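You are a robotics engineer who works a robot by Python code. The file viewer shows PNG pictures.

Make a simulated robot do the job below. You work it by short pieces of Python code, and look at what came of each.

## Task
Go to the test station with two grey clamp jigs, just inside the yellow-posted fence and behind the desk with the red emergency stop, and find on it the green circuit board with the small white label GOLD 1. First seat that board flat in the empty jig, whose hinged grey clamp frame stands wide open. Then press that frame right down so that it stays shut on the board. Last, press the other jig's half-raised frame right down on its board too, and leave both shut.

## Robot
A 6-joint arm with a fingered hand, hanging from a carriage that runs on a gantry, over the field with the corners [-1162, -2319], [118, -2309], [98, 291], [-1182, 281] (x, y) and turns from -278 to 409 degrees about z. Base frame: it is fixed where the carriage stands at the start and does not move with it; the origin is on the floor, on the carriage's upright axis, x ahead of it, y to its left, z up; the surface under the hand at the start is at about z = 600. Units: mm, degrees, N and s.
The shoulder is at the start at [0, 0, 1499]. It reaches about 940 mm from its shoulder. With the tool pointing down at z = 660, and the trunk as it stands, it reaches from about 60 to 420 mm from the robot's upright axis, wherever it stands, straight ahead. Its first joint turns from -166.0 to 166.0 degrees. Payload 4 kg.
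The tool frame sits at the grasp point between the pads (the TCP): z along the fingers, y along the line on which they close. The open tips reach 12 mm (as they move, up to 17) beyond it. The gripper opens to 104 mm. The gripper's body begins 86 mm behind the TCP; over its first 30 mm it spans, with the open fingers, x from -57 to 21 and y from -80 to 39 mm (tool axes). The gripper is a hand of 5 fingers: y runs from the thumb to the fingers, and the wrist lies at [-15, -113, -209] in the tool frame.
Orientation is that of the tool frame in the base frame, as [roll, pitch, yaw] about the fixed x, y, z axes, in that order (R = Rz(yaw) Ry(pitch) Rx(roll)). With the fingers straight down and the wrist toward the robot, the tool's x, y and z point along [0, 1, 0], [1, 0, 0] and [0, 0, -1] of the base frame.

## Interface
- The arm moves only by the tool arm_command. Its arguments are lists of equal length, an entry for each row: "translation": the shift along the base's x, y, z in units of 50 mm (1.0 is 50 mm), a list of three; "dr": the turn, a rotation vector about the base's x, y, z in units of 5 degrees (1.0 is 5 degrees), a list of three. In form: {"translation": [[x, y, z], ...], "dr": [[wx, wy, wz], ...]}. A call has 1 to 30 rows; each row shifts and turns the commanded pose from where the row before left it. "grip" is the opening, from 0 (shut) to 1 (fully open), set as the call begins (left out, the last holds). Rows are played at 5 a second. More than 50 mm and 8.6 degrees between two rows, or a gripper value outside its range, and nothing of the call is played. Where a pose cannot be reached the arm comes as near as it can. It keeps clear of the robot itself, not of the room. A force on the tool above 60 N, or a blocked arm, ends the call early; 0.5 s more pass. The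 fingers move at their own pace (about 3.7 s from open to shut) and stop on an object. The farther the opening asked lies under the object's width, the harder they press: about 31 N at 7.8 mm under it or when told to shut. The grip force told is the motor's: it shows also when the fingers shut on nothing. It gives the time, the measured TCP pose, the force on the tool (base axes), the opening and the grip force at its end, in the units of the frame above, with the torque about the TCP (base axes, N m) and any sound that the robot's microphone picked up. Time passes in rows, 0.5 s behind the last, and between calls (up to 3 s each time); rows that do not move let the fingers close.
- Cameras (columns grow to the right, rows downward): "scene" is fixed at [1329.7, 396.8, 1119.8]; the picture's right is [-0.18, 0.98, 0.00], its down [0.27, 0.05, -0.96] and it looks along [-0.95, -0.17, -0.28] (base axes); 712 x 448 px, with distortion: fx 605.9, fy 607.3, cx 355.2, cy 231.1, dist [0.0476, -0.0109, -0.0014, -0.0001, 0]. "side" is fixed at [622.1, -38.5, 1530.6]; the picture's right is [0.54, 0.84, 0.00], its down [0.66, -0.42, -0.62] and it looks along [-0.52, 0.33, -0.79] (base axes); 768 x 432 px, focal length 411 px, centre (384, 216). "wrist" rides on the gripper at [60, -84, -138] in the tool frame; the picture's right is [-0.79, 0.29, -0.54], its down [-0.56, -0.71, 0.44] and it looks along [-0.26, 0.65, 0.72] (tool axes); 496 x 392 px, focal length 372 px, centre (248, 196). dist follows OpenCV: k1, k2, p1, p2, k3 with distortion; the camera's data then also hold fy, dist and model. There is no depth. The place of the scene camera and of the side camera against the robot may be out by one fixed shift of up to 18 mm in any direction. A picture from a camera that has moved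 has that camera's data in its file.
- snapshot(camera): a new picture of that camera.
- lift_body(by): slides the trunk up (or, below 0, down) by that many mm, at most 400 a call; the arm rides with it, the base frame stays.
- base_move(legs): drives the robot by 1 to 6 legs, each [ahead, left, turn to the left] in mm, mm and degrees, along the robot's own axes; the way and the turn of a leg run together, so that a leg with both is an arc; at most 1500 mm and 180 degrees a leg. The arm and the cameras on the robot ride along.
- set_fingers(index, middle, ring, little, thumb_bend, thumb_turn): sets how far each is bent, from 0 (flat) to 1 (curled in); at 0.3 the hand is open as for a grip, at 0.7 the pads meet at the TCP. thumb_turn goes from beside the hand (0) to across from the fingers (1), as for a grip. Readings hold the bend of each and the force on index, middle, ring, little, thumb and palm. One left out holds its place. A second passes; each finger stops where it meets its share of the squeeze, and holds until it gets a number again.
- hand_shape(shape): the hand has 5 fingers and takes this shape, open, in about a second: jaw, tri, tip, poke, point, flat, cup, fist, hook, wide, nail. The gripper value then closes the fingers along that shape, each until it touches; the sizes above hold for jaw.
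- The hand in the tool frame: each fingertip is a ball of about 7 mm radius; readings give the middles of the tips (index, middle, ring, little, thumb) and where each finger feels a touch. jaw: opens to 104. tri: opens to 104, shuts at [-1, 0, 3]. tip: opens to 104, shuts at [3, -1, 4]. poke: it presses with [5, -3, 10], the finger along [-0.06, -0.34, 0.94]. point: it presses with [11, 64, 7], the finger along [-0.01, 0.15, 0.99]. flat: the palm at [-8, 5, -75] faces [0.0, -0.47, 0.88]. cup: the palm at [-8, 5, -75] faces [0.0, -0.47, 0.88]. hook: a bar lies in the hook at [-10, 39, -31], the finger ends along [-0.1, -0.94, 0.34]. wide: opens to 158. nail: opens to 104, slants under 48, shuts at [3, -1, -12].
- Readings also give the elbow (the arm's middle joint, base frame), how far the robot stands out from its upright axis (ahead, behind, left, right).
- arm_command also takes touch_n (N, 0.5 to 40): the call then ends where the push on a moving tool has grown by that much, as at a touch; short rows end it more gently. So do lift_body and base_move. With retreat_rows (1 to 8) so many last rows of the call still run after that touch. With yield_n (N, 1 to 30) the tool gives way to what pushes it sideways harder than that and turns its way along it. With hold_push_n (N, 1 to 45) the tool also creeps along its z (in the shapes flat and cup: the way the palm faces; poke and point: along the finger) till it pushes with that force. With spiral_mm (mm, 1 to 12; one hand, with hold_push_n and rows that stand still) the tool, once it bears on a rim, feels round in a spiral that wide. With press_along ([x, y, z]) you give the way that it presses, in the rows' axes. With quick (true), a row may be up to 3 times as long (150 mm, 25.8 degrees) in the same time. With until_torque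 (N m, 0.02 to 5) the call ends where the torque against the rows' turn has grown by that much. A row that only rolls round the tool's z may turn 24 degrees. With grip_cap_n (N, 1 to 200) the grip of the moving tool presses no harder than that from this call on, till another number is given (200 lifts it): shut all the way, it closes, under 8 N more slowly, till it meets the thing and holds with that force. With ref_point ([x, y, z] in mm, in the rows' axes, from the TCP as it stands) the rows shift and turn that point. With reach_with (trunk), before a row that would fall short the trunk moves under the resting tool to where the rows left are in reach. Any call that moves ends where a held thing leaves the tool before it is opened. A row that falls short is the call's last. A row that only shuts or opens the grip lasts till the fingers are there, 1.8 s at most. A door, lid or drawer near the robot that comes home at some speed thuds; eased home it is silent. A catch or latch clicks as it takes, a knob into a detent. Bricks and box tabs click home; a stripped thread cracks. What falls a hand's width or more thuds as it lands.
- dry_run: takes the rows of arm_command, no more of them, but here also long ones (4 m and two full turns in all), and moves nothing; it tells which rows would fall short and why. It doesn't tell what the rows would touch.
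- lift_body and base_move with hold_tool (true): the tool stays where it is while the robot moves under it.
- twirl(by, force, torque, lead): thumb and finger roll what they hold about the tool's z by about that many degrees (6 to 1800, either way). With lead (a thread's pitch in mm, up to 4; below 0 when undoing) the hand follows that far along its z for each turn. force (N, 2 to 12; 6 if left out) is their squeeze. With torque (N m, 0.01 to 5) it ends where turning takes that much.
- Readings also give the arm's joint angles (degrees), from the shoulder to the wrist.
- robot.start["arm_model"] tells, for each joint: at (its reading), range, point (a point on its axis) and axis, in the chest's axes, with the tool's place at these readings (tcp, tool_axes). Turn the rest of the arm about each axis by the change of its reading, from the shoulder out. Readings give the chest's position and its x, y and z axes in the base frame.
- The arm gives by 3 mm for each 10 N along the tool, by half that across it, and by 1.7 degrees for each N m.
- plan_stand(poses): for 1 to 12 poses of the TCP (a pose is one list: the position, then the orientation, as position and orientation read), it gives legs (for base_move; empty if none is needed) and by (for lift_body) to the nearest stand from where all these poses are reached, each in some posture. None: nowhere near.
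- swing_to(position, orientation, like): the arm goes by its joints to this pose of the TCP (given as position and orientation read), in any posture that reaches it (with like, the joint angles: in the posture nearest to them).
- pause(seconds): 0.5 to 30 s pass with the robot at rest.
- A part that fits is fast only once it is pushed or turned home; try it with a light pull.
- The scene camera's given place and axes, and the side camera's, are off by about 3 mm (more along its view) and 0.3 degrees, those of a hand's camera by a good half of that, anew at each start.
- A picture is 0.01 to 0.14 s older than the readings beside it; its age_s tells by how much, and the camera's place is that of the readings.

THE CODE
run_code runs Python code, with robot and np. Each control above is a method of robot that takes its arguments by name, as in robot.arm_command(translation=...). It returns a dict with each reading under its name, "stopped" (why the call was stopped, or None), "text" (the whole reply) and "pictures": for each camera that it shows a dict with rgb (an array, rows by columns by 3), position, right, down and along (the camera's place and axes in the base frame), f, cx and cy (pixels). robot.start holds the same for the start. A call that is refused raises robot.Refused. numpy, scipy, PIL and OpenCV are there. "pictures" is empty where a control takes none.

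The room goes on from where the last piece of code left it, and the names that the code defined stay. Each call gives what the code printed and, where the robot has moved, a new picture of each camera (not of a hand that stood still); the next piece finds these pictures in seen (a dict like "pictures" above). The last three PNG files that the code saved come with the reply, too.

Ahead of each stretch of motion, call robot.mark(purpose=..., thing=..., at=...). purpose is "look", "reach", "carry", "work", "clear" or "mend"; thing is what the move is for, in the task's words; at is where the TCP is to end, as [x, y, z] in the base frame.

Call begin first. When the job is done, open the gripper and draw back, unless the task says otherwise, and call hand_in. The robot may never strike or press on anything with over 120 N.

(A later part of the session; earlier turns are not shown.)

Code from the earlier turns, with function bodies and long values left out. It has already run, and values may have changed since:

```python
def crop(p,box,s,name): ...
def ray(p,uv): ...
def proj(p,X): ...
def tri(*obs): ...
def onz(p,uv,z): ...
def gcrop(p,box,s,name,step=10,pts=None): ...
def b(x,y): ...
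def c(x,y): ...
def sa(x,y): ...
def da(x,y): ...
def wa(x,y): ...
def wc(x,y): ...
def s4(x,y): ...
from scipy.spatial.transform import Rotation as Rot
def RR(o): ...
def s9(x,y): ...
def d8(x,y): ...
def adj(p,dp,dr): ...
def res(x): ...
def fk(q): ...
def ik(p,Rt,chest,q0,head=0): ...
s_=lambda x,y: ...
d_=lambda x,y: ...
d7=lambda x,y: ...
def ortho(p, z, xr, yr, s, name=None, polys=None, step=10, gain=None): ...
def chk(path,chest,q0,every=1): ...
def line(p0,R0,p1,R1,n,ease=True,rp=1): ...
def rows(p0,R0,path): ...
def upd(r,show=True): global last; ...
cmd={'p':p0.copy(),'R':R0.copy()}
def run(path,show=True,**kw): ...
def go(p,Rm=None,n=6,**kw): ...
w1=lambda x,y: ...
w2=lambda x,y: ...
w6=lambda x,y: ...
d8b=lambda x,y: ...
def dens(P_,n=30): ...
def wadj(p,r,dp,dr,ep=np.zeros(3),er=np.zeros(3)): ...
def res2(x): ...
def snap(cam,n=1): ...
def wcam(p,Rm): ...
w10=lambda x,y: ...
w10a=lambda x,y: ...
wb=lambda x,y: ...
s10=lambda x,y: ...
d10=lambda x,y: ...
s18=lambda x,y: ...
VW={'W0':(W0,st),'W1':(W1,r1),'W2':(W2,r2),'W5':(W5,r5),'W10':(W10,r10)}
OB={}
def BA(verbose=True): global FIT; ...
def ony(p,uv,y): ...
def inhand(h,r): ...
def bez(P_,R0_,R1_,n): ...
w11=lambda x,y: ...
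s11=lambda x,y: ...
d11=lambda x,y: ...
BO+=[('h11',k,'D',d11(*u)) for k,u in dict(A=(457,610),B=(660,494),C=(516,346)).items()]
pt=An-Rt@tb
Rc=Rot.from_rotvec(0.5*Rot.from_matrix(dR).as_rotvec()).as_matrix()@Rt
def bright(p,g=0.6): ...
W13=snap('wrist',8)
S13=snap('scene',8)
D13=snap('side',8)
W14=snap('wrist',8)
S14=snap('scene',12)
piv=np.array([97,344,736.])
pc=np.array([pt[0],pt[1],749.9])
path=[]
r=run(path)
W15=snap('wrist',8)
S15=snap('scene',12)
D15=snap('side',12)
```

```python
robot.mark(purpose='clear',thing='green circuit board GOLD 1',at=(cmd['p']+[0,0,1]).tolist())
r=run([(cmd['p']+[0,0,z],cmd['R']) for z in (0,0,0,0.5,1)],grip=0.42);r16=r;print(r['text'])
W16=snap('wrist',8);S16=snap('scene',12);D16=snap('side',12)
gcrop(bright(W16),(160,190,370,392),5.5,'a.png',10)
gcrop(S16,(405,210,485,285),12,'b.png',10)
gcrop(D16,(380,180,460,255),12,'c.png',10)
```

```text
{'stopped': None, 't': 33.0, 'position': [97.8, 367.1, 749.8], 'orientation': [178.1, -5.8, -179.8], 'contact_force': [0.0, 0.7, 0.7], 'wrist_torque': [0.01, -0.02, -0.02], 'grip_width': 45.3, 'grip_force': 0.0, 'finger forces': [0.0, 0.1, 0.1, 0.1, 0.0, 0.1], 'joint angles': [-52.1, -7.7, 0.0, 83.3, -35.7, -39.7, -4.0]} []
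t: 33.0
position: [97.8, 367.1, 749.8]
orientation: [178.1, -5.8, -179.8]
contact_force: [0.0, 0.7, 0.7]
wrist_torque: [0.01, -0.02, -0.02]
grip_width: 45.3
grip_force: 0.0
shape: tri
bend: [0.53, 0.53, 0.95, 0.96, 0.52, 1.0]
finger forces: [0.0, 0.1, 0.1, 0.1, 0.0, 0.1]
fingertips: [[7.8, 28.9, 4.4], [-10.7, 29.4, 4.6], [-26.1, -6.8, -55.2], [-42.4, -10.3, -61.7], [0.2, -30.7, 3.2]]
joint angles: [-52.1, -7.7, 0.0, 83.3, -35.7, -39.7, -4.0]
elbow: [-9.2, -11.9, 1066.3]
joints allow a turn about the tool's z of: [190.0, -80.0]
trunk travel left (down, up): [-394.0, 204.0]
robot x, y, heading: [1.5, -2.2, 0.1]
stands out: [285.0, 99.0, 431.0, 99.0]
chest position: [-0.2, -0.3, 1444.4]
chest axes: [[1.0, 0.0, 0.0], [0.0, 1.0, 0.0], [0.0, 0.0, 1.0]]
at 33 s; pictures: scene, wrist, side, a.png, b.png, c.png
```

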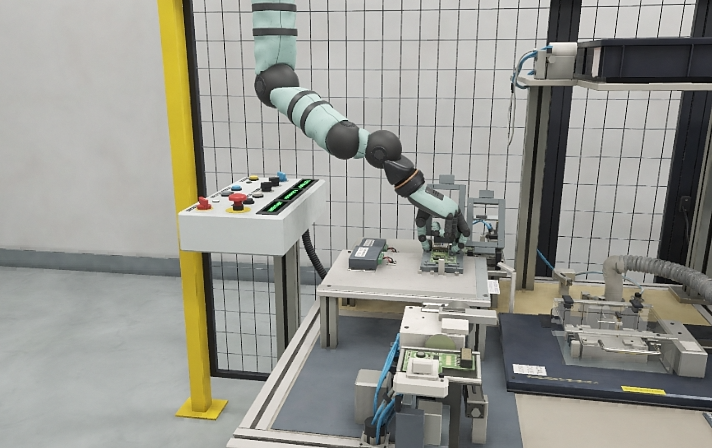

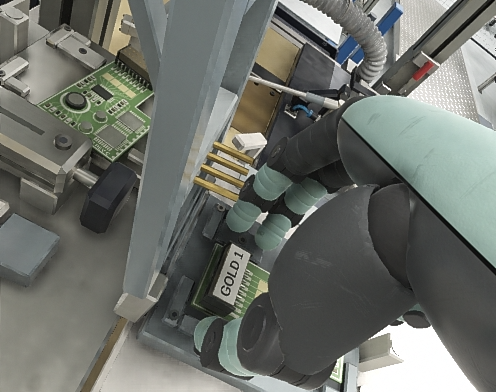

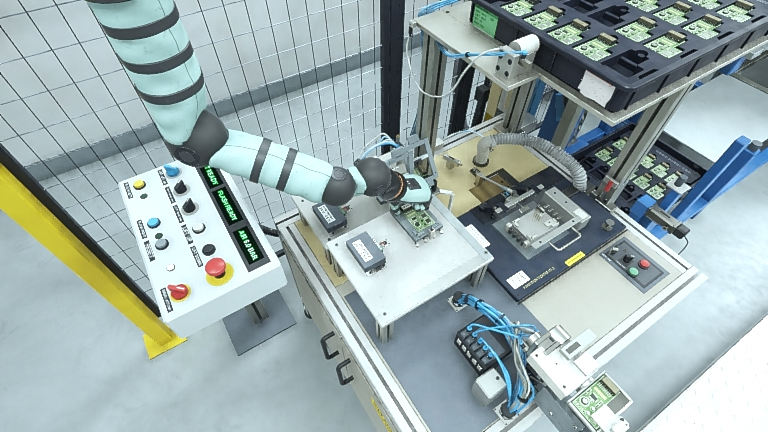

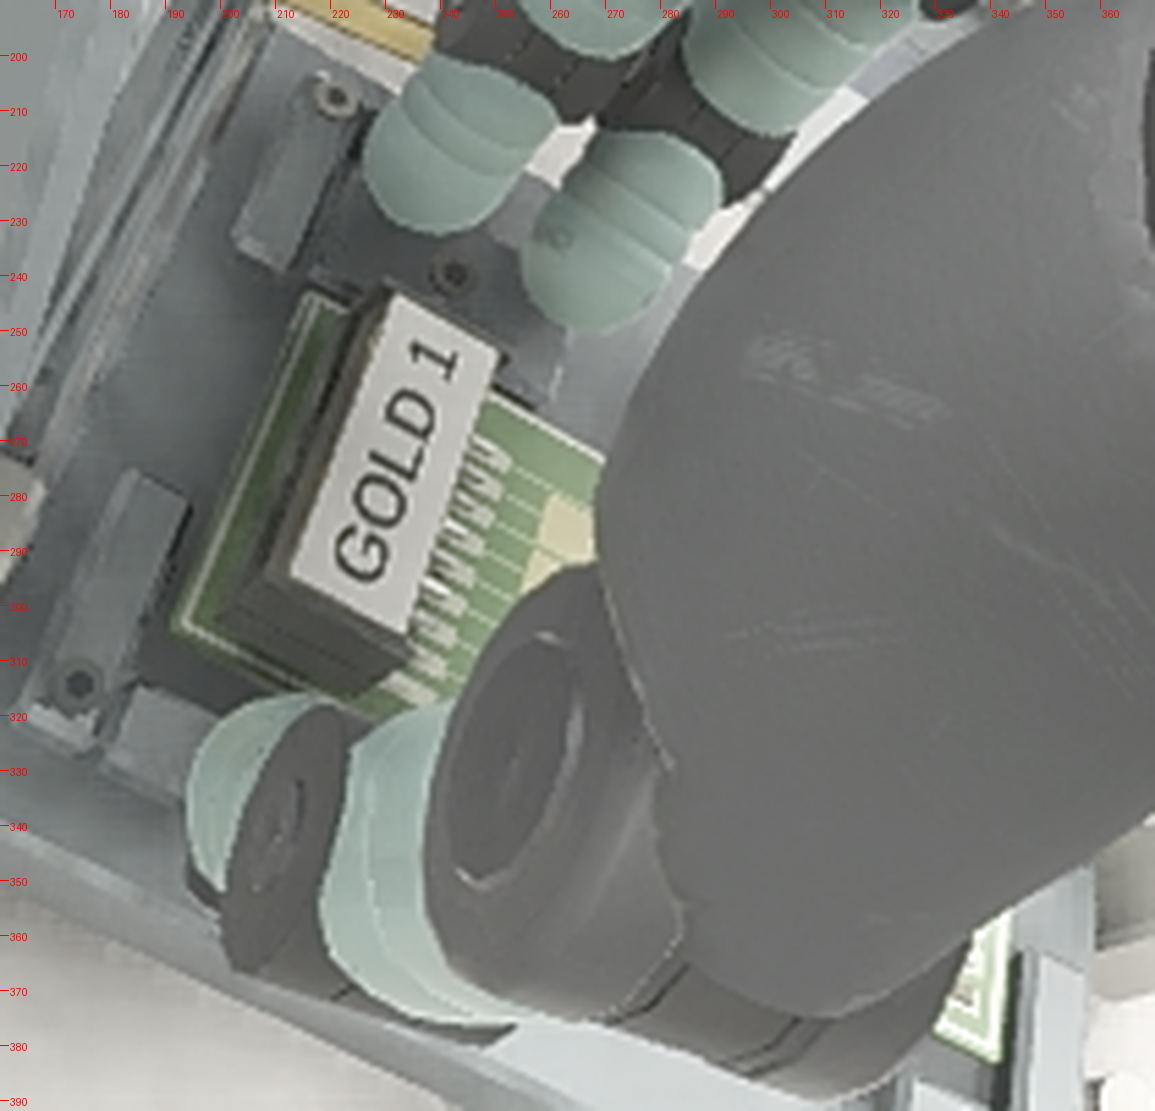

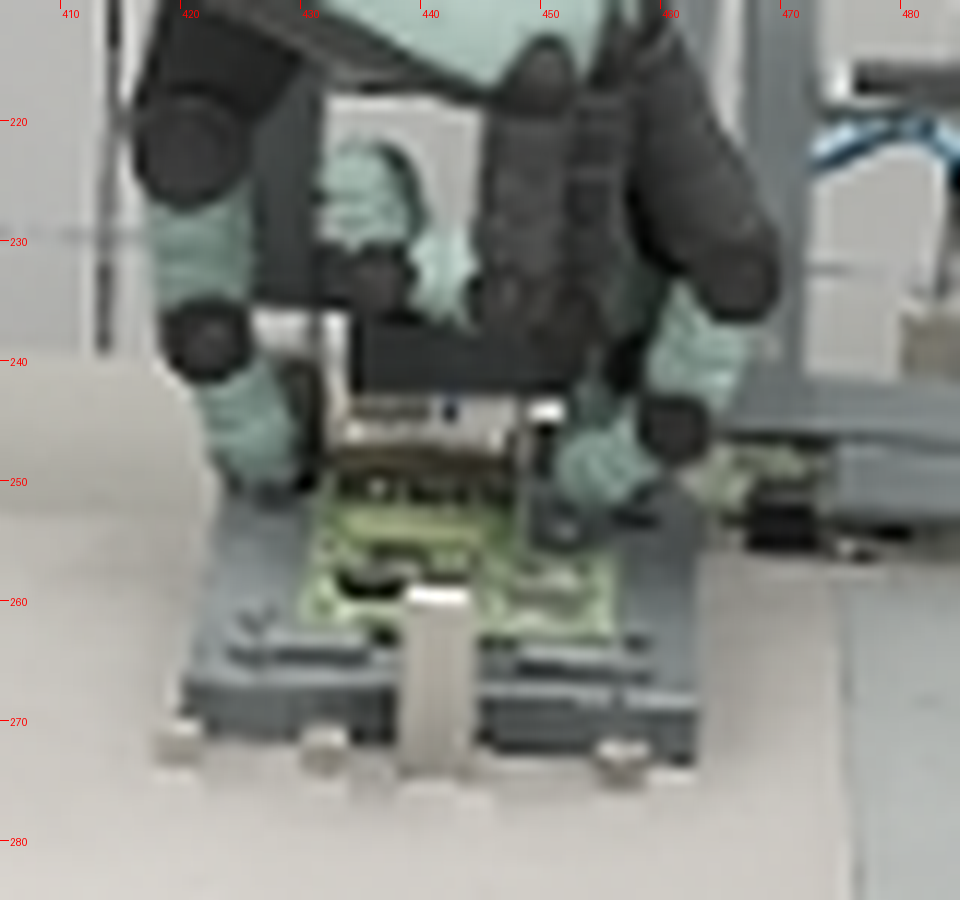

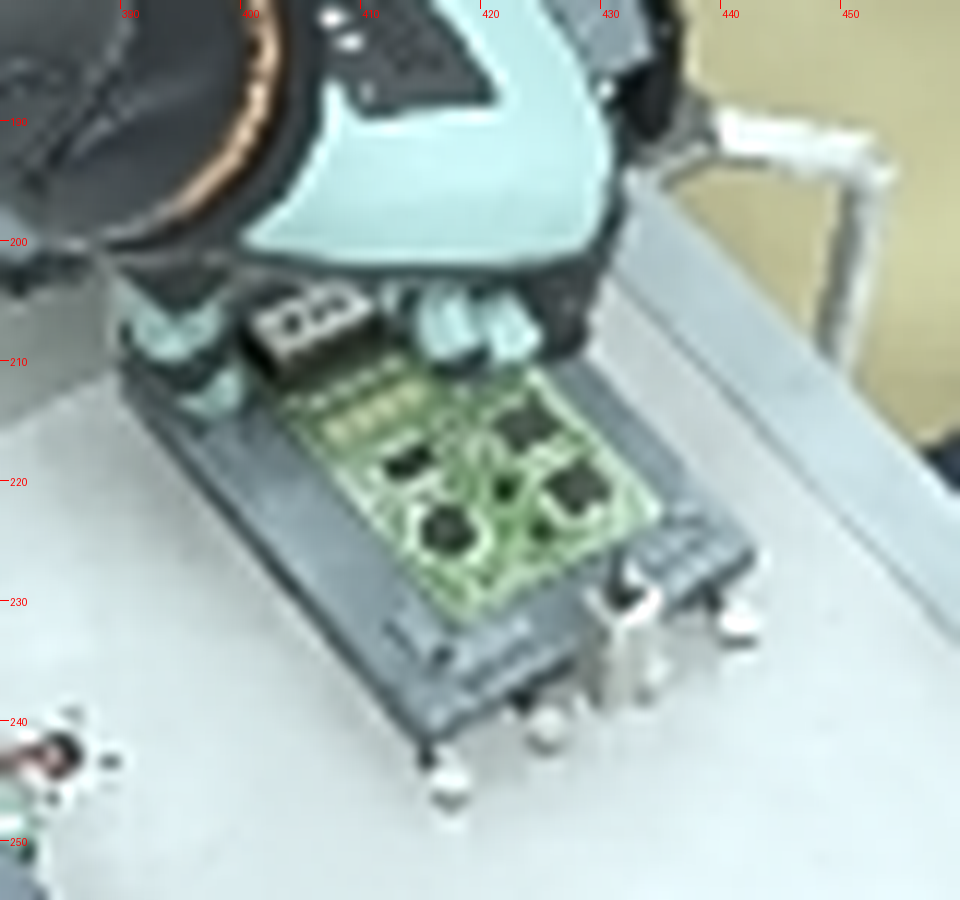

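```python
VW['W16']=(W16,r16)
OB['scrBL'].append(('W16',w11(78,684)));OB['scrBR'].append(('W16',w11(336,96)));OB['keyscrew'].append(('W16',w11(455,273)))
BO+=[('h16',k,'W16',w11(*u)) for k,u in dict(A=(1002,1066),E=(305,286),F=(168,628),l1=(396,294),l2=(501,352),l3=(402,635),l4=(290,572)).items()]
BO+=[('h16',k,'S',s11(*u)) for k,u in dict(A=(301,620),B=(617,637)).items()]
BO+=[('h16',k,'D',d11(*u)) for k,u in dict(A=(463,622),B=(663,512)).items()]
BA(False);q=FIT['q'];C=FIT['C']
for k in('h16','XscrBL','XscrBR','Xkeyscrew','Xbase front L','Xbase front R','Xhinge L','Xhinge R','Xlatch top','Xtab1 L','Xtab1 R','Xframe1 top L','Xtab2 L','Xtab2 R','Xframe2 top R','Xframe2 bot R'):print(k,q[k])
Rk=RR([180,-10,180]);top=np.array([100,369,905.])
robot.mark(purpose='clear',thing='green circuit board GOLD 1',at=top.tolist())
r=run(bez([cmd['p'],cmd['p']+[3,0,40],[112,369,850],top],cmd['R'],Rk,9));r17=r
_=snap('side',2)
W17=snap('wrist',8);S17=snap('scene',12);D17=snap('side',12)
gcrop(W17,(40,220,230,392),6,'a.png',10)
gcrop(S17,(405,210,485,285),12,'b.png',10)
gcrop(D17,(380,180,460,255),12,'c.png',10)
```

```text
h16 [170.76 349.49 735.16  -0.08  -0.1  180.4 ]
XscrBL [ 81.12 341.02 737.06]
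XscrBR [ 80.52 404.21 736.57]
Xkeyscrew [ 98.14 393.36 736.1 ]
Xbase front L [184.74 332.93 729.12]
Xbase front R [183.95 415.44 728.72]
Xhinge L [ 67.18 341.9  749.12]
Xhinge R [ 67.64 402.74 750.27]
Xlatch top [190.74 373.93 748.75]
Xtab1 L [ 37.72 356.5  886.39]
Xtab1 R [ 36.46 387.95 886.45]
Xframe1 top L [ 39.2  332.34 866.33]
Xtab2 L [-21.15 443.36 843.9 ]
Xtab2 R [-22.54 474.2  842.97]
Xframe2 top R [ -9.51 498.6  827.62]
Xframe2 bot R [ 52.17 499.94 736.47]
{'stopped': None, 't': 35.2, 'position': [97.7, 368.8, 905.8], 'orientation': [-179.7, -10.1, -179.8], 'contact_force': [0.1, -0.1, -1.2], 'wrist_torque': [0.04, -0.02, -0.04], 'grip_width': 45.3, 'grip_force': 0.0, 'finger forces': [0.0, 0.0, 0.0, 0.0, 0.0, 0.0], 'joint angles': [-44.6, -0.6, 0.0, 108.2, -83.0, -58.1, 45.8]} []
at 35 s; pictures: scene, wrist, side, a.png, b.png, c.png
```

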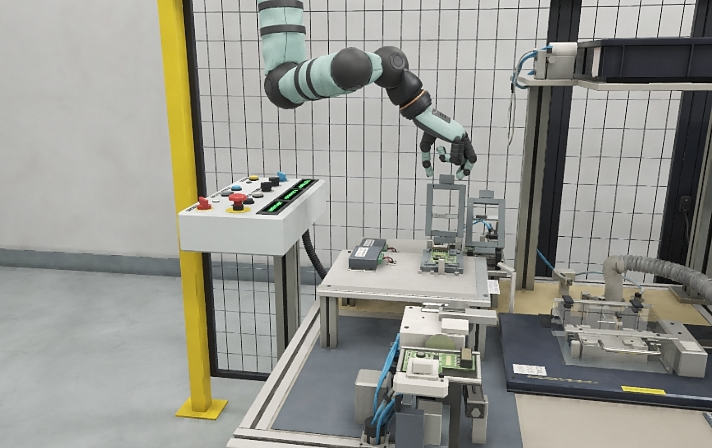

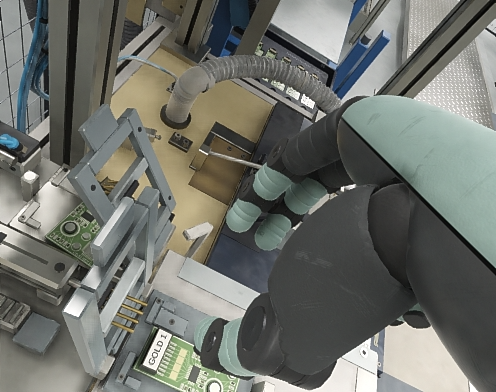

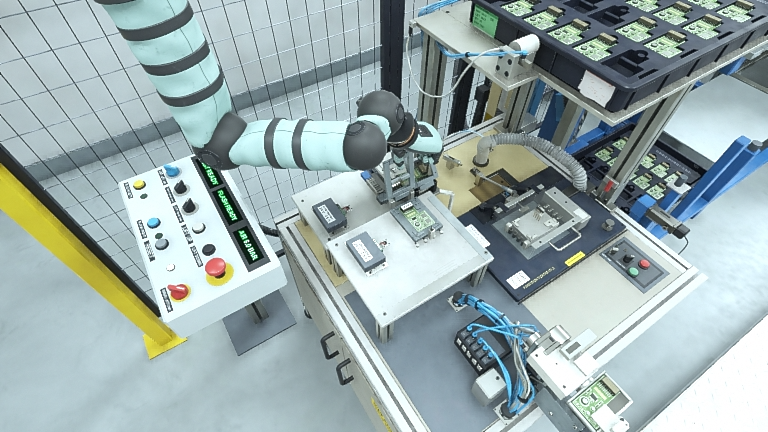

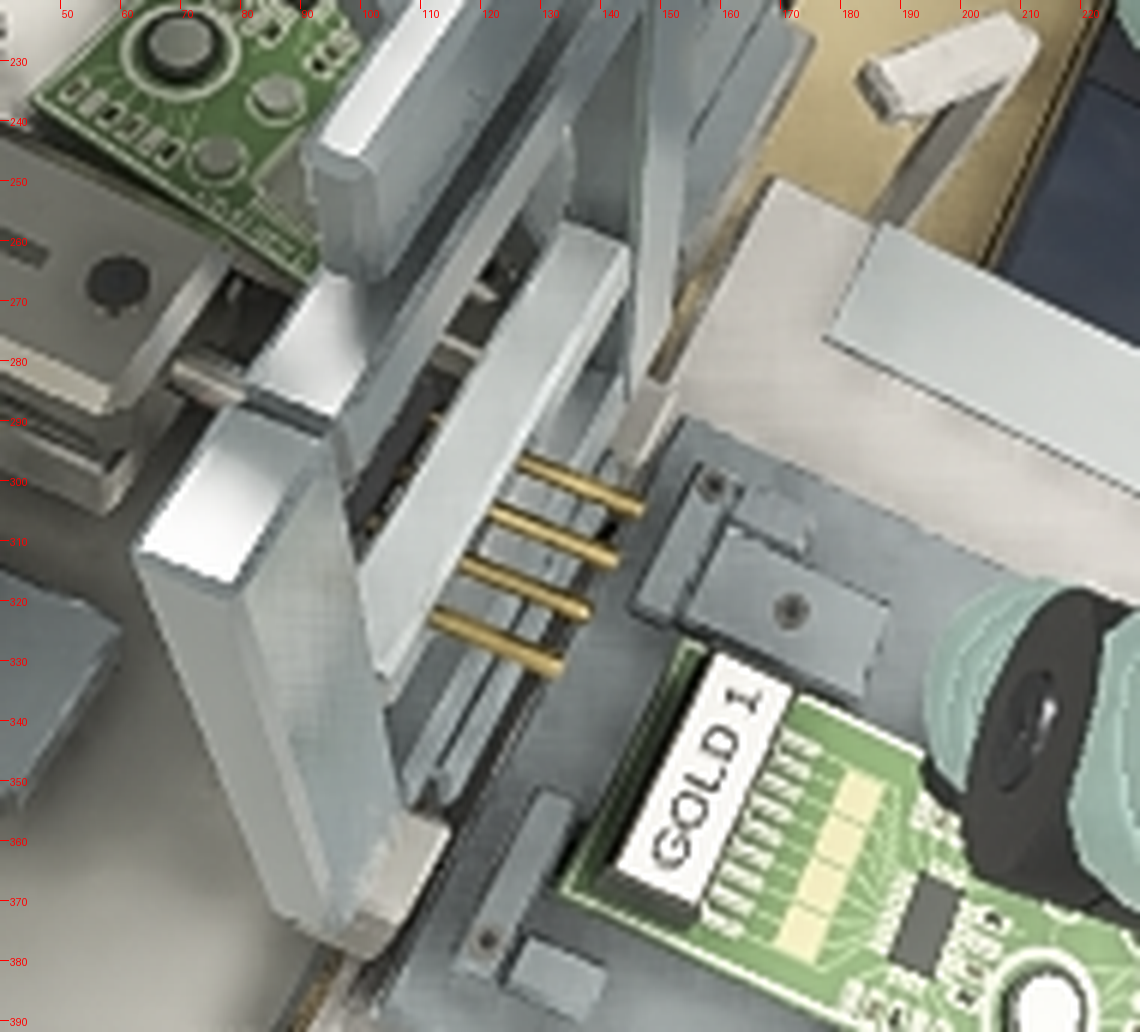

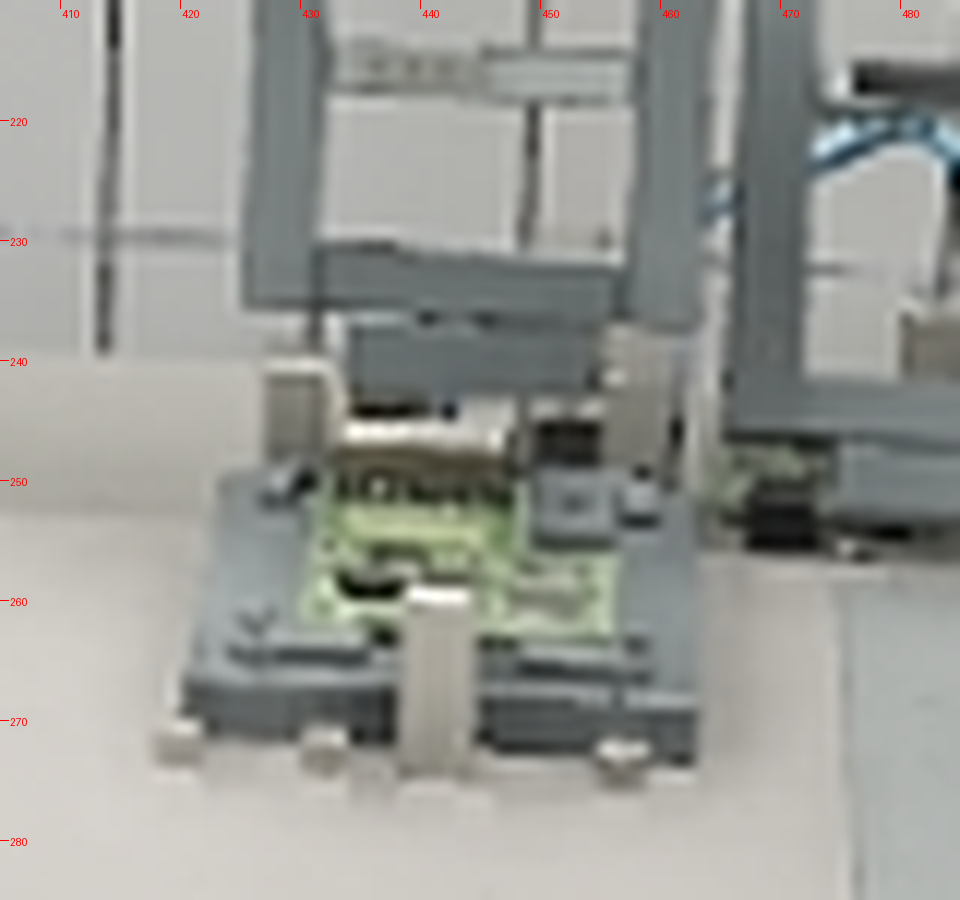

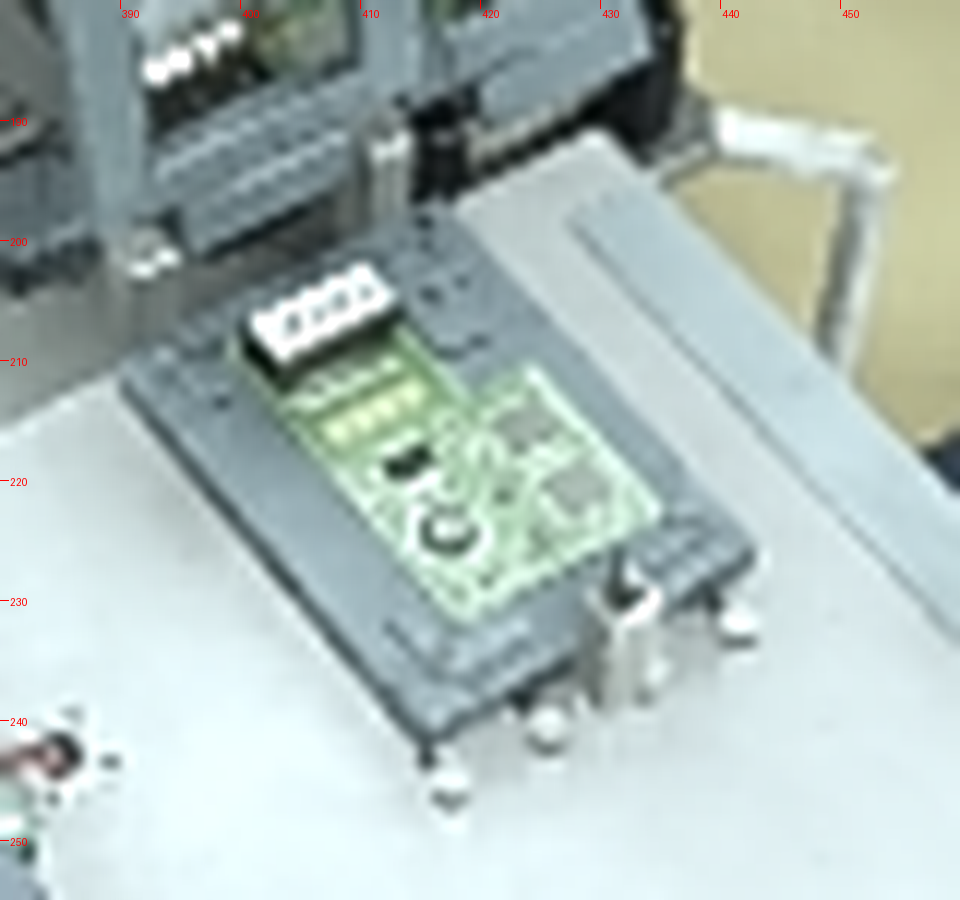

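```python
gcrop(W17,(0,90,190,280),6,'a.png',10)
C['W17']=wadj(W17,r17,q['Wp'],q['Wr'])
w17=lambda x,y:(40+x/6,220+y/6)
print('tab1 L front',tri((C['W17'],w17(362,170)),(C['S'],b(310,88)),(C['D'],c(326,243))))
print('tab1 L top',[ony(C['W17'],w17(*u),357) for u in [(305,148),(372,172),(380,285),(325,268)]])
print('frame1 top L',[ony(C['W17'],w17(*u),332) for u in [(131,552),(238,600),(340,945),(268,915)]])
print('frame1 top L front',tri((C['W17'],w17(238,596)),(C['S'],b(200,172))))
print('scr',proj(C['W17'],q['XscrBL']),w17(488,940),proj(C['W17'],q['XscrBR']),w17(713,485))
```

```text
tab1 L front (array([ 38.3, 356.9, 886.8]), [1.2, 0.4, 0.8])
tab1 L top [array([ 34.3, 357. , 888.5]), array([ 39.5, 357. , 890.1]), array([ 42.3, 357. , 871.3]), array([ 37.7, 357. , 869.3])]
frame1 top L [array([ 37.5, 332. , 868.4]), array([ 46. , 332. , 869.1]), array([ 65.2, 332. , 754.6]), array([ 56.5, 332. , 753.1])]
frame1 top L front (array([ 45.7, 332.3, 867.2]), [0.4, 0.4])
scr [121.09 377.68] (121.33333333333333, 376.66666666666663) [158.76 301.49] (158.83333333333331, 300.8333333333333)
at 35 s; pictures: a.png
```

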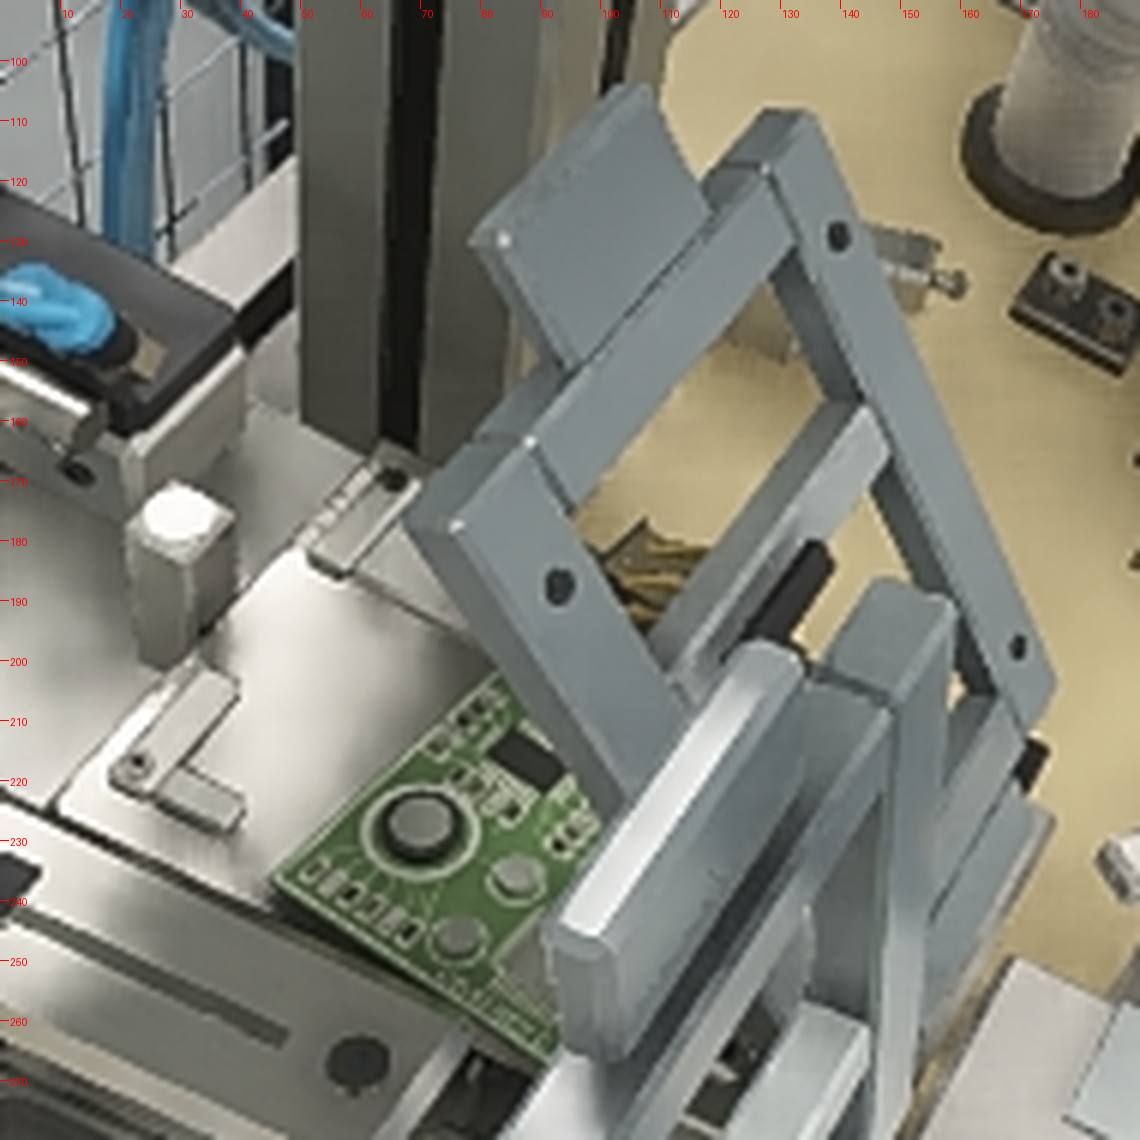

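```python
wq=lambda x,y:(x/6,90+y/6); w11b=lambda x,y:(x/4.5,y/4.5)
print('tab2 L',tri((C['W17'],wq(498,243)),(C['S'],b(668,228))))
print('tab2 R',tri((C['W17'],wq(650,86)),(C['S'],b(800,232))))
print('f2 top R',tri((C['W17'],wq(808,110)),(C['S'],b(902,308))))
print('f2 top L',tri((C['W17'],wq(452,532)),(C['S'],b(562,297))))
print('f2 screw TL',tri((C['W17'],wq(560,586)),(C['S'],b(588,346))))
print('f2 screw BR',tri((C['W17'],wq(1018,647)),(C['S'],b(866,674)),(C['W10'],w10a(659,249))))
print('f2 bot R',tri((C['W17'],wq(1058,688)),(C['S'],b(894,745)),(C['W10'],w10a(711,346))))
print('latch2',tri((C['W17'],wq(181,514)),(C['S'],b(698,636))))
print('guide scr',tri((C['W17'],wq(137,766)),(C['W11'],w11b(45,254))),tri((C['W17'],wq(394,480)),(C['W11'],w11b(352,76))))
print('board2 round',tri((C['W17'],wq(420,823)),(C['W11'],w11b(380,399))))
print('board2 A',tri((C['W17'],wq(270,880)),(C['W11'],w11b(196,418))))
for z in (712,715):
    print(z,[onz(C['W11'],w11b(*u),z) for u in [(196,418),(533,700),(735,541),(652,459),(715,714),(45,254),(352,76)]])
print('cyl top',tri((C['W17'],wq(358,1063)),(C['W11'],w11b(331,585))))
print('black box corner',tri((C['W17'],wq(132,412)),(C['S'],b(730,628))))
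```

```text
tab2 L (array([-21.2, 443.4, 844. ]), [0.7, 0.7])
tab2 R (array([-21.3, 475. , 844.2]), [0.6, 0.6])
f2 top R (array([-10.8, 499.6, 828.3]), [0.5, 0.5])
f2 top L (array([ -9.5, 418.3, 828. ]), [0.2, 0.2])
f2 screw TL (array([  0.3, 424.8, 818.1]), [0.1, 0.1])
f2 screw BR (array([ 44.3, 493. , 751. ]), [0.3, 0.2, 0.4])
f2 bot R (array([ 52.2, 500. , 736.3]), [0.2, 0.1, 0.1])
latch2 (array([-75.5, 459. , 724.8]), [1.0, 1.0])
guide scr (array([-59.7, 427.1, 711.4]), [0.2, 0.2]) (array([-60.9, 491.5, 710.4]), [0.2, 0.2])
board2 round (array([-21.9, 438.4, 712.9]), [0.1, 0.1])
board2 A (array([-35.1, 421.6, 708.7]), [0.0, 0.0])
712 [array([-33.7, 418.8, 712. ]), array([ 17.1, 412.1, 712. ]), array([ 23.5, 457.2, 712. ]), array([  7.5, 460.9, 712. ]), array([ 35.8, 427.5, 712. ]), array([-59.2, 426.6, 712. ]), array([-59.7, 489.5, 712. ])]
715 [array([-32.4, 416.3, 715. ]), array([ 17.5, 409.7, 715. ]), array([ 23.8, 454. , 715. ]), array([  8.1, 457.6, 715. ]), array([ 35.9, 424.9, 715. ]), array([-57.5, 424. , 715. ]), array([-58. , 485.7, 715. ])]
cyl top (array([ -4.5, 396.6, 728.1]), [0.0, 0.0])
black box corner (array([-91.7, 469.1, 723.8]), [2.8, 2.8])
at 35 s; pictures: none, as the robot has not moved
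```

```python
H1=np.array([64.2,372.6,750.5]);ball=np.array([5.4,-0.6,3.4])
def arc1(th,r_=130,off=14.1):
    t=np.radians(th);return H1+np.array([r_*np.cos(t)-off*np.sin(t),0.01*r_*np.cos(t),r_*np.sin(t)+off*np.cos(t)])
Rk=RR([180,8,180])
pre=arc1(99.5,130,21)-Rk@ball
robot.mark(purpose='reach',thing='hinged grey clamp frame of the first jig',at=pre.tolist())
r=upd(robot.hand_shape(shape='poke'));print(r['text'])
path=bez([cmd['p'],[50,372,925],[15,373,920],[18,373,905],pre],cmd['R'],Rk,9)
chk(path,[0,0,1444],r['joint angles'])
arc=[(arc1(th)-RR([180,8*th/100,180])@ball,RR([180,8*th/100,180])) for th in np.linspace(99,0,10)]
chk(arc,[0,0,1444],[-80,-14,0,110,0,-60,0])
print(robot.dry_run(**rows(cmd['p'],cmd['R'],path+arc))['text'])
S18=snap('scene',6);gcrop(S18,(390,90,510,200),8,'a.png')
```

```text
{'stopped': None, 't': 36.8, 'position': [98.0, 369.3, 905.8], 'orientation': [-179.7, -10.2, -179.8], 'contact_force': [0.2, -0.5, 0.3], 'wrist_torque': [-0.03, 0.03, 0.0], 'grip_width': 0.0, 'grip_force': 0.0, 'finger forces': [0.1, 0.1, 0.0, 0.1, 0.0, 0.0], 'joint angles': [-44.6, -0.6, 0.0, 108.1, -83.1, -58.0, 45.9]} []
t: 36.8
position: [98.0, 369.3, 905.8]
orientation: [-179.7, -10.2, -179.8]
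contact_force: [0.2, -0.5, 0.3]
wrist_torque: [-0.03, 0.03, 0.0]
grip_width: 0.0
grip_force: 0.0
shape: poke
bend: [0.69, 0.9, 0.91, 0.92, 1.0, 0.95]
finger forces: [0.1, 0.1, 0.0, 0.1, 0.0, 0.0]
fingertips: [[6.1, 5.1, 5.0], [-10.3, -3.5, -41.2], [-25.8, -6.1, -48.8], [-42.2, -9.0, -55.4], [11.0, 0.6, -36.2]]
joint angles: [-44.6, -0.6, 0.0, 108.1, -83.1, -58.0, 45.9]
elbow: [23.1, 24.4, 1070.0]
trunk travel left (down, up): [-394.0, 204.0]
robot x, y, heading: [1.5, -2.2, 0.1]
stands out: [285.0, 100.0, 415.0, 100.0]
chest position: [-0.2, -0.3, 1444.4]
chest axes: [[1.0, 0.0, 0.0], [0.0, 1.0, 0.0], [0.0, 0.0, 1.0]]
[ 87. 370. 910.] [-47.  -2.   0. 111. -80. -59.  45.] err 0.0 elb [  15.   16. 1067.] w [ 182.  195. 1110.] [ 134.  256. 1114.] cam [  49.  286. 1055.]
[ 70. 371. 914.] [-51.  -5.   0. 114. -76. -62.  44.] err 0.0 elb [   4.    5. 1066.] w [ 158.  195. 1114.] [ 110.  257. 1120.] cam [  27.  287. 1059.]
[ 52. 372. 917.] [-57.  -8.   0. 117. -66. -65.  38.] err 0.0 elb [  -7.  -11. 1066.] w [ 127.  194. 1113.] [  84.  258. 1124.] cam [   3.  288. 1059.]
[ 36. 372. 916.] [-64. -11.   0. 119. -49. -67.  27.] err 0.0 elb [ -15.  -32. 1068.] w [  91.  189. 1108.] [  60.  259. 1124.] cam [ -18.  288. 1056.]
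[ 26. 373. 911.] [-74. -14.   0. 120. -26. -68.  11.] err 0.0 elb [ -15.  -52. 1070.] w [  54.  185. 1101.] [  40.  259. 1120.] cam [ -34.  289. 1049.]
[ 22. 373. 904.] [-82. -15.   0. 119.  -6. -67.  -2.] err 0.0 elb [  -9.  -62. 1071.] w [  25.  184. 1095.] [  27.  259. 1113.] cam [ -44.  289. 1039.]
[ 23. 373. 895.] [-88. -15.   0. 118.   6. -65. -10.] err 0.0 elb [  -3.  -64. 1072.] w [   8.  184. 1088.] [  19.  260. 1104.] cam [ -49.  289. 1027.]
[ 25. 373. 886.] [-91. -15.   0. 116.  13. -63. -15.] err 0.0 elb [   1.  -64. 1072.] w [  -2.  185. 1081.] [  15.  260. 1095.] cam [ -51.  289. 1016.]
[ 27. 373. 879.] [-92. -15.   0. 115.  16. -62. -18.] err 0.0 elb [   2.  -64. 1072.] w [  -6.  185. 1076.] [  13.  260. 1089.] cam [ -52.  289. 1008.]
[ 35. 373. 881.] [-89. -15.   0. 115.  12. -62. -16.] err 0.0 elb [  -1.  -64. 1072.] w [   3.  185. 1077.] [  21.  260. 1090.] cam [ -44.  289. 1009.]
[ 60. 373. 885.] [-78. -15.   0. 116.  -3. -63. -11.] err 0.0 elb [ -12.  -60. 1071.] w [  38.  184. 1080.] [  49.  260. 1094.] cam [ -17.  289. 1015.]
[ 85. 373. 884.] [-68. -13.   0. 114. -19. -63.  -4.] err 0.0 elb [ -19.  -48. 1070.] w [  73.  183. 1080.] [  77.  260. 1094.] cam [  10.  289. 1015.]
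[109. 374. 879.] [-60. -11.   0. 112. -31. -62.   0.] err 0.0 elb [ -19.  -32. 1068.] w [ 106.  183. 1076.] [ 105.  260. 1089.] cam [  37.  290. 1011.]
[132. 374. 869.] [-54.  -9.   0. 108. -38. -60.   2.] err 0.0 elb [ -13.  -17. 1067.] w [ 134.  183. 1069.] [ 131.  260. 1079.] cam [  62.  290. 1002.]
[153. 374. 855.] [-49.  -7.   0. 103. -42. -58.   2.] err 0.0 elb [  -5.   -6. 1066.] w [ 158.  183. 1058.] [ 155.  261. 1064.] cam [ 85. 290. 989.]
[171. 374. 837.] [-46.  -5.   0.  98. -43. -55.  -1.] err 0.0 elb [   4.    4. 1066.] w [ 176.  183. 1043.] [ 176.  261. 1046.] cam [104. 290. 972.]
[185. 374. 816.] [-44.  -3.   0.  92. -43. -52.  -4.] err 0.0 elb [  13.   12. 1067.] w [ 189.  183. 1026.] [ 193.  261. 1025.] cam [121. 290. 952.]
[194. 374. 793.] [-43.  -1.   0.  86. -42. -49.  -7.] err 0.0 elb [  21.   20. 1067.] w [ 199.  183. 1007.] [ 206.  261. 1002.] cam [132. 290. 930.]
[200. 375. 768.] [-42.   0.   0.  79. -40. -46. -11.] err 0.0 elb [  29.   27. 1068.] w [204. 184. 988.] [215. 261. 977.] cam [140. 291. 906.]
every row is in reach
fingertips at the last pose, as now bent (base frame): [[193.0, 380.0, 763.0], [209.0, 372.0, 810.0], [225.0, 368.0, 817.0], [241.0, 366.0, 823.0], [188.0, 375.0, 805.0]]
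at 37 s; pictures: scene, wrist, side, a.png
```

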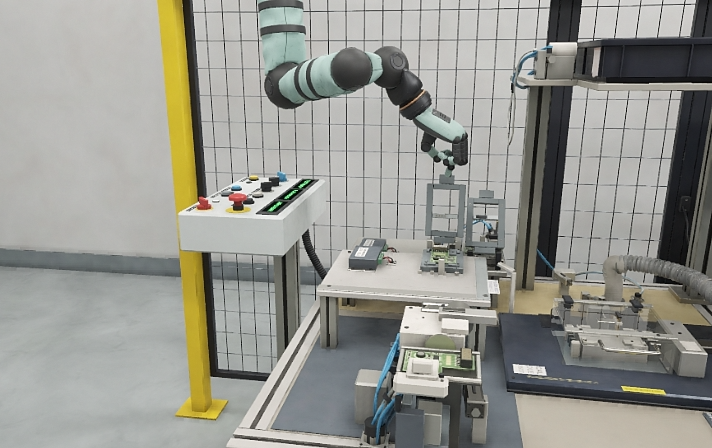

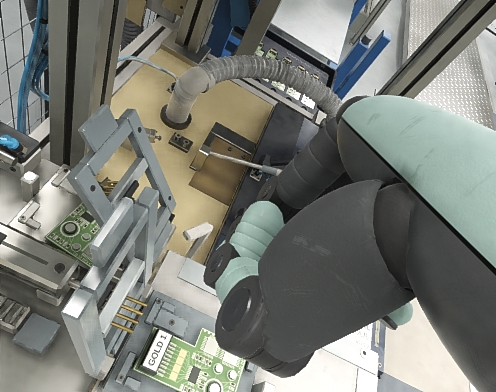

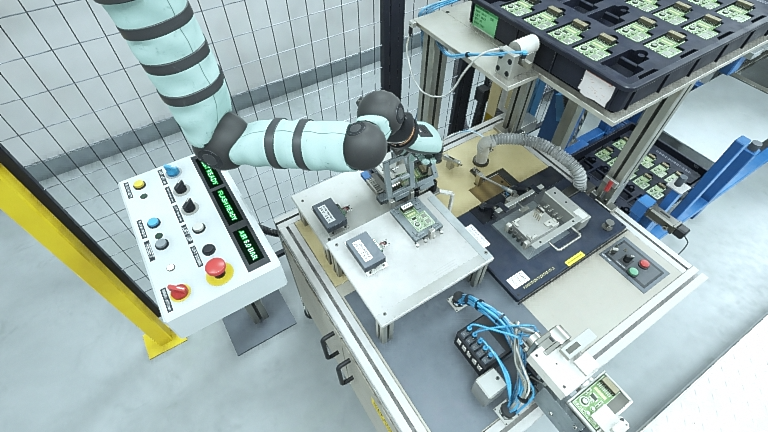

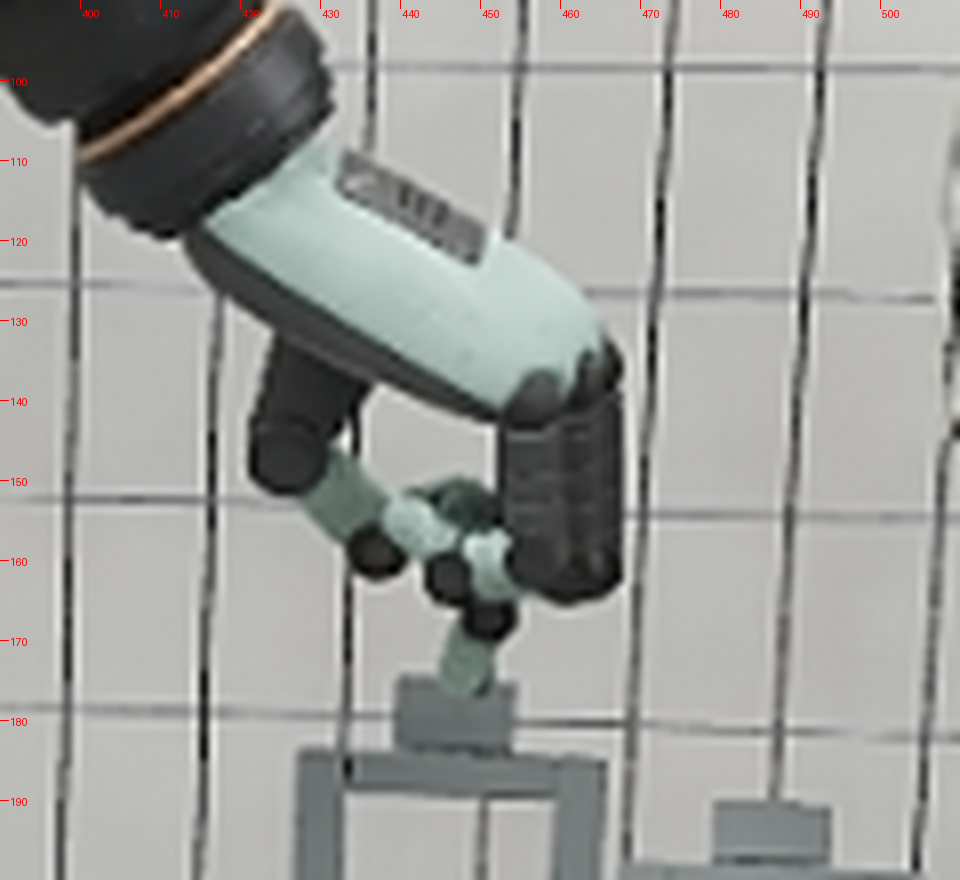

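```python
ball=np.array([5.7,2.5,4.2]);pre=arc1(99.5,130,21)-Rk@ball
r=run(bez([cmd['p'],[50,370,922],[12,370,918],[16,370,905],pre],cmd['R'],Rk,10));print(r['fingertips'])
if r['stopped'] is None and np.linalg.norm(r['contact_force'])<3:
    ball=np.array(r['fingertips'][0])
    def pose1(th):
        Rm=RR([180,8*max(th,0)/100,180]);return arc1(th)-Rm@ball,Rm
    robot.mark(purpose='work',thing='hinged grey clamp frame of the first jig',at=pose1(0)[0].tolist())
    r=run([pose1(th) for th in (100.5,98,94.5,90,85,80,75,70,65,60,56)]);print(r['text'])
S19=snap('scene',6);D19=snap('side',6);W19=snap('wrist',4);r19=r
gcrop(S19,(390,140,510,285),7,'a.png');gcrop(D19,(360,130,470,255),8,'b.png')
```

```text
{'stopped': None, 't': 39.3, 'position': [27.7, 370.3, 880.6], 'orientation': [-179.6, 7.9, 179.8], 'contact_force': [-0.6, 0.1, 0.0], 'wrist_torque': [0.05, 0.02, -0.01], 'grip_width': 0.0, 'grip_force': 0.0, 'finger forces': [0.0, 0.0, 0.1, 0.0, 0.0, 0.0], 'joint angles': [-92.3, -15.6, 0.0, 115.6, 16.9, -62.3, -17.9]} []
[[5.2, -0.9, 2.5], [-9.3, -4.2, -46.8], [-26.2, -7.1, -55.4], [-42.7, -9.9, -62.4], [5.7, -3.0, -40.7]]
{'stopped': None, 't': 42.0, 'position': [127.9, 375.0, 870.2], 'orientation': [-179.5, 4.5, -180.0], 'contact_force': [-0.2, 0.4, -0.1], 'wrist_torque': [-0.03, 0.03, -0.03], 'grip_width': 0.0, 'grip_force': 0.1, 'finger forces': [0.3, 0.0, 0.1, 0.0, 0.0, 0.0], 'joint angles': [-55.1, -9.0, 0.0, 108.4, -36.6, -61.2, 1.6]} []
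t: 42.0
position: [127.9, 375.0, 870.2]
orientation: [-179.5, 4.5, -180.0]
contact_force: [-0.2, 0.4, -0.1]
wrist_torque: [-0.03, 0.03, -0.03]
grip_width: 0.0
grip_force: 0.1
shape: poke
bend: [0.71, 0.93, 0.95, 0.96, 1.0, 1.0]
finger forces: [0.3, 0.0, 0.1, 0.0, 0.0, 0.0]
fingertips: [[4.9, 0.5, 4.2], [-9.3, -4.2, -46.8], [-26.2, -7.1, -55.4], [-42.7, -9.9, -62.4], [5.7, -3.0, -40.7]]
joint angles: [-55.1, -9.0, 0.0, 108.4, -36.6, -61.2, 1.6]
elbow: [-11.8, -15.1, 1065.4]
joints allow a turn about the tool's z of: [0.0, -20.0]
trunk travel left (down, up): [-394.0, 204.0]
robot x, y, heading: [1.5, -2.2, 0.1]
stands out: [285.0, 99.0, 418.0, 99.0]
chest position: [-0.2, -0.3, 1444.4]
chest axes: [[1.0, 0.0, 0.0], [0.0, 1.0, 0.0], [0.0, 0.0, 1.0]]
at 42 s; pictures: scene, wrist, side, a.png, b.png
```

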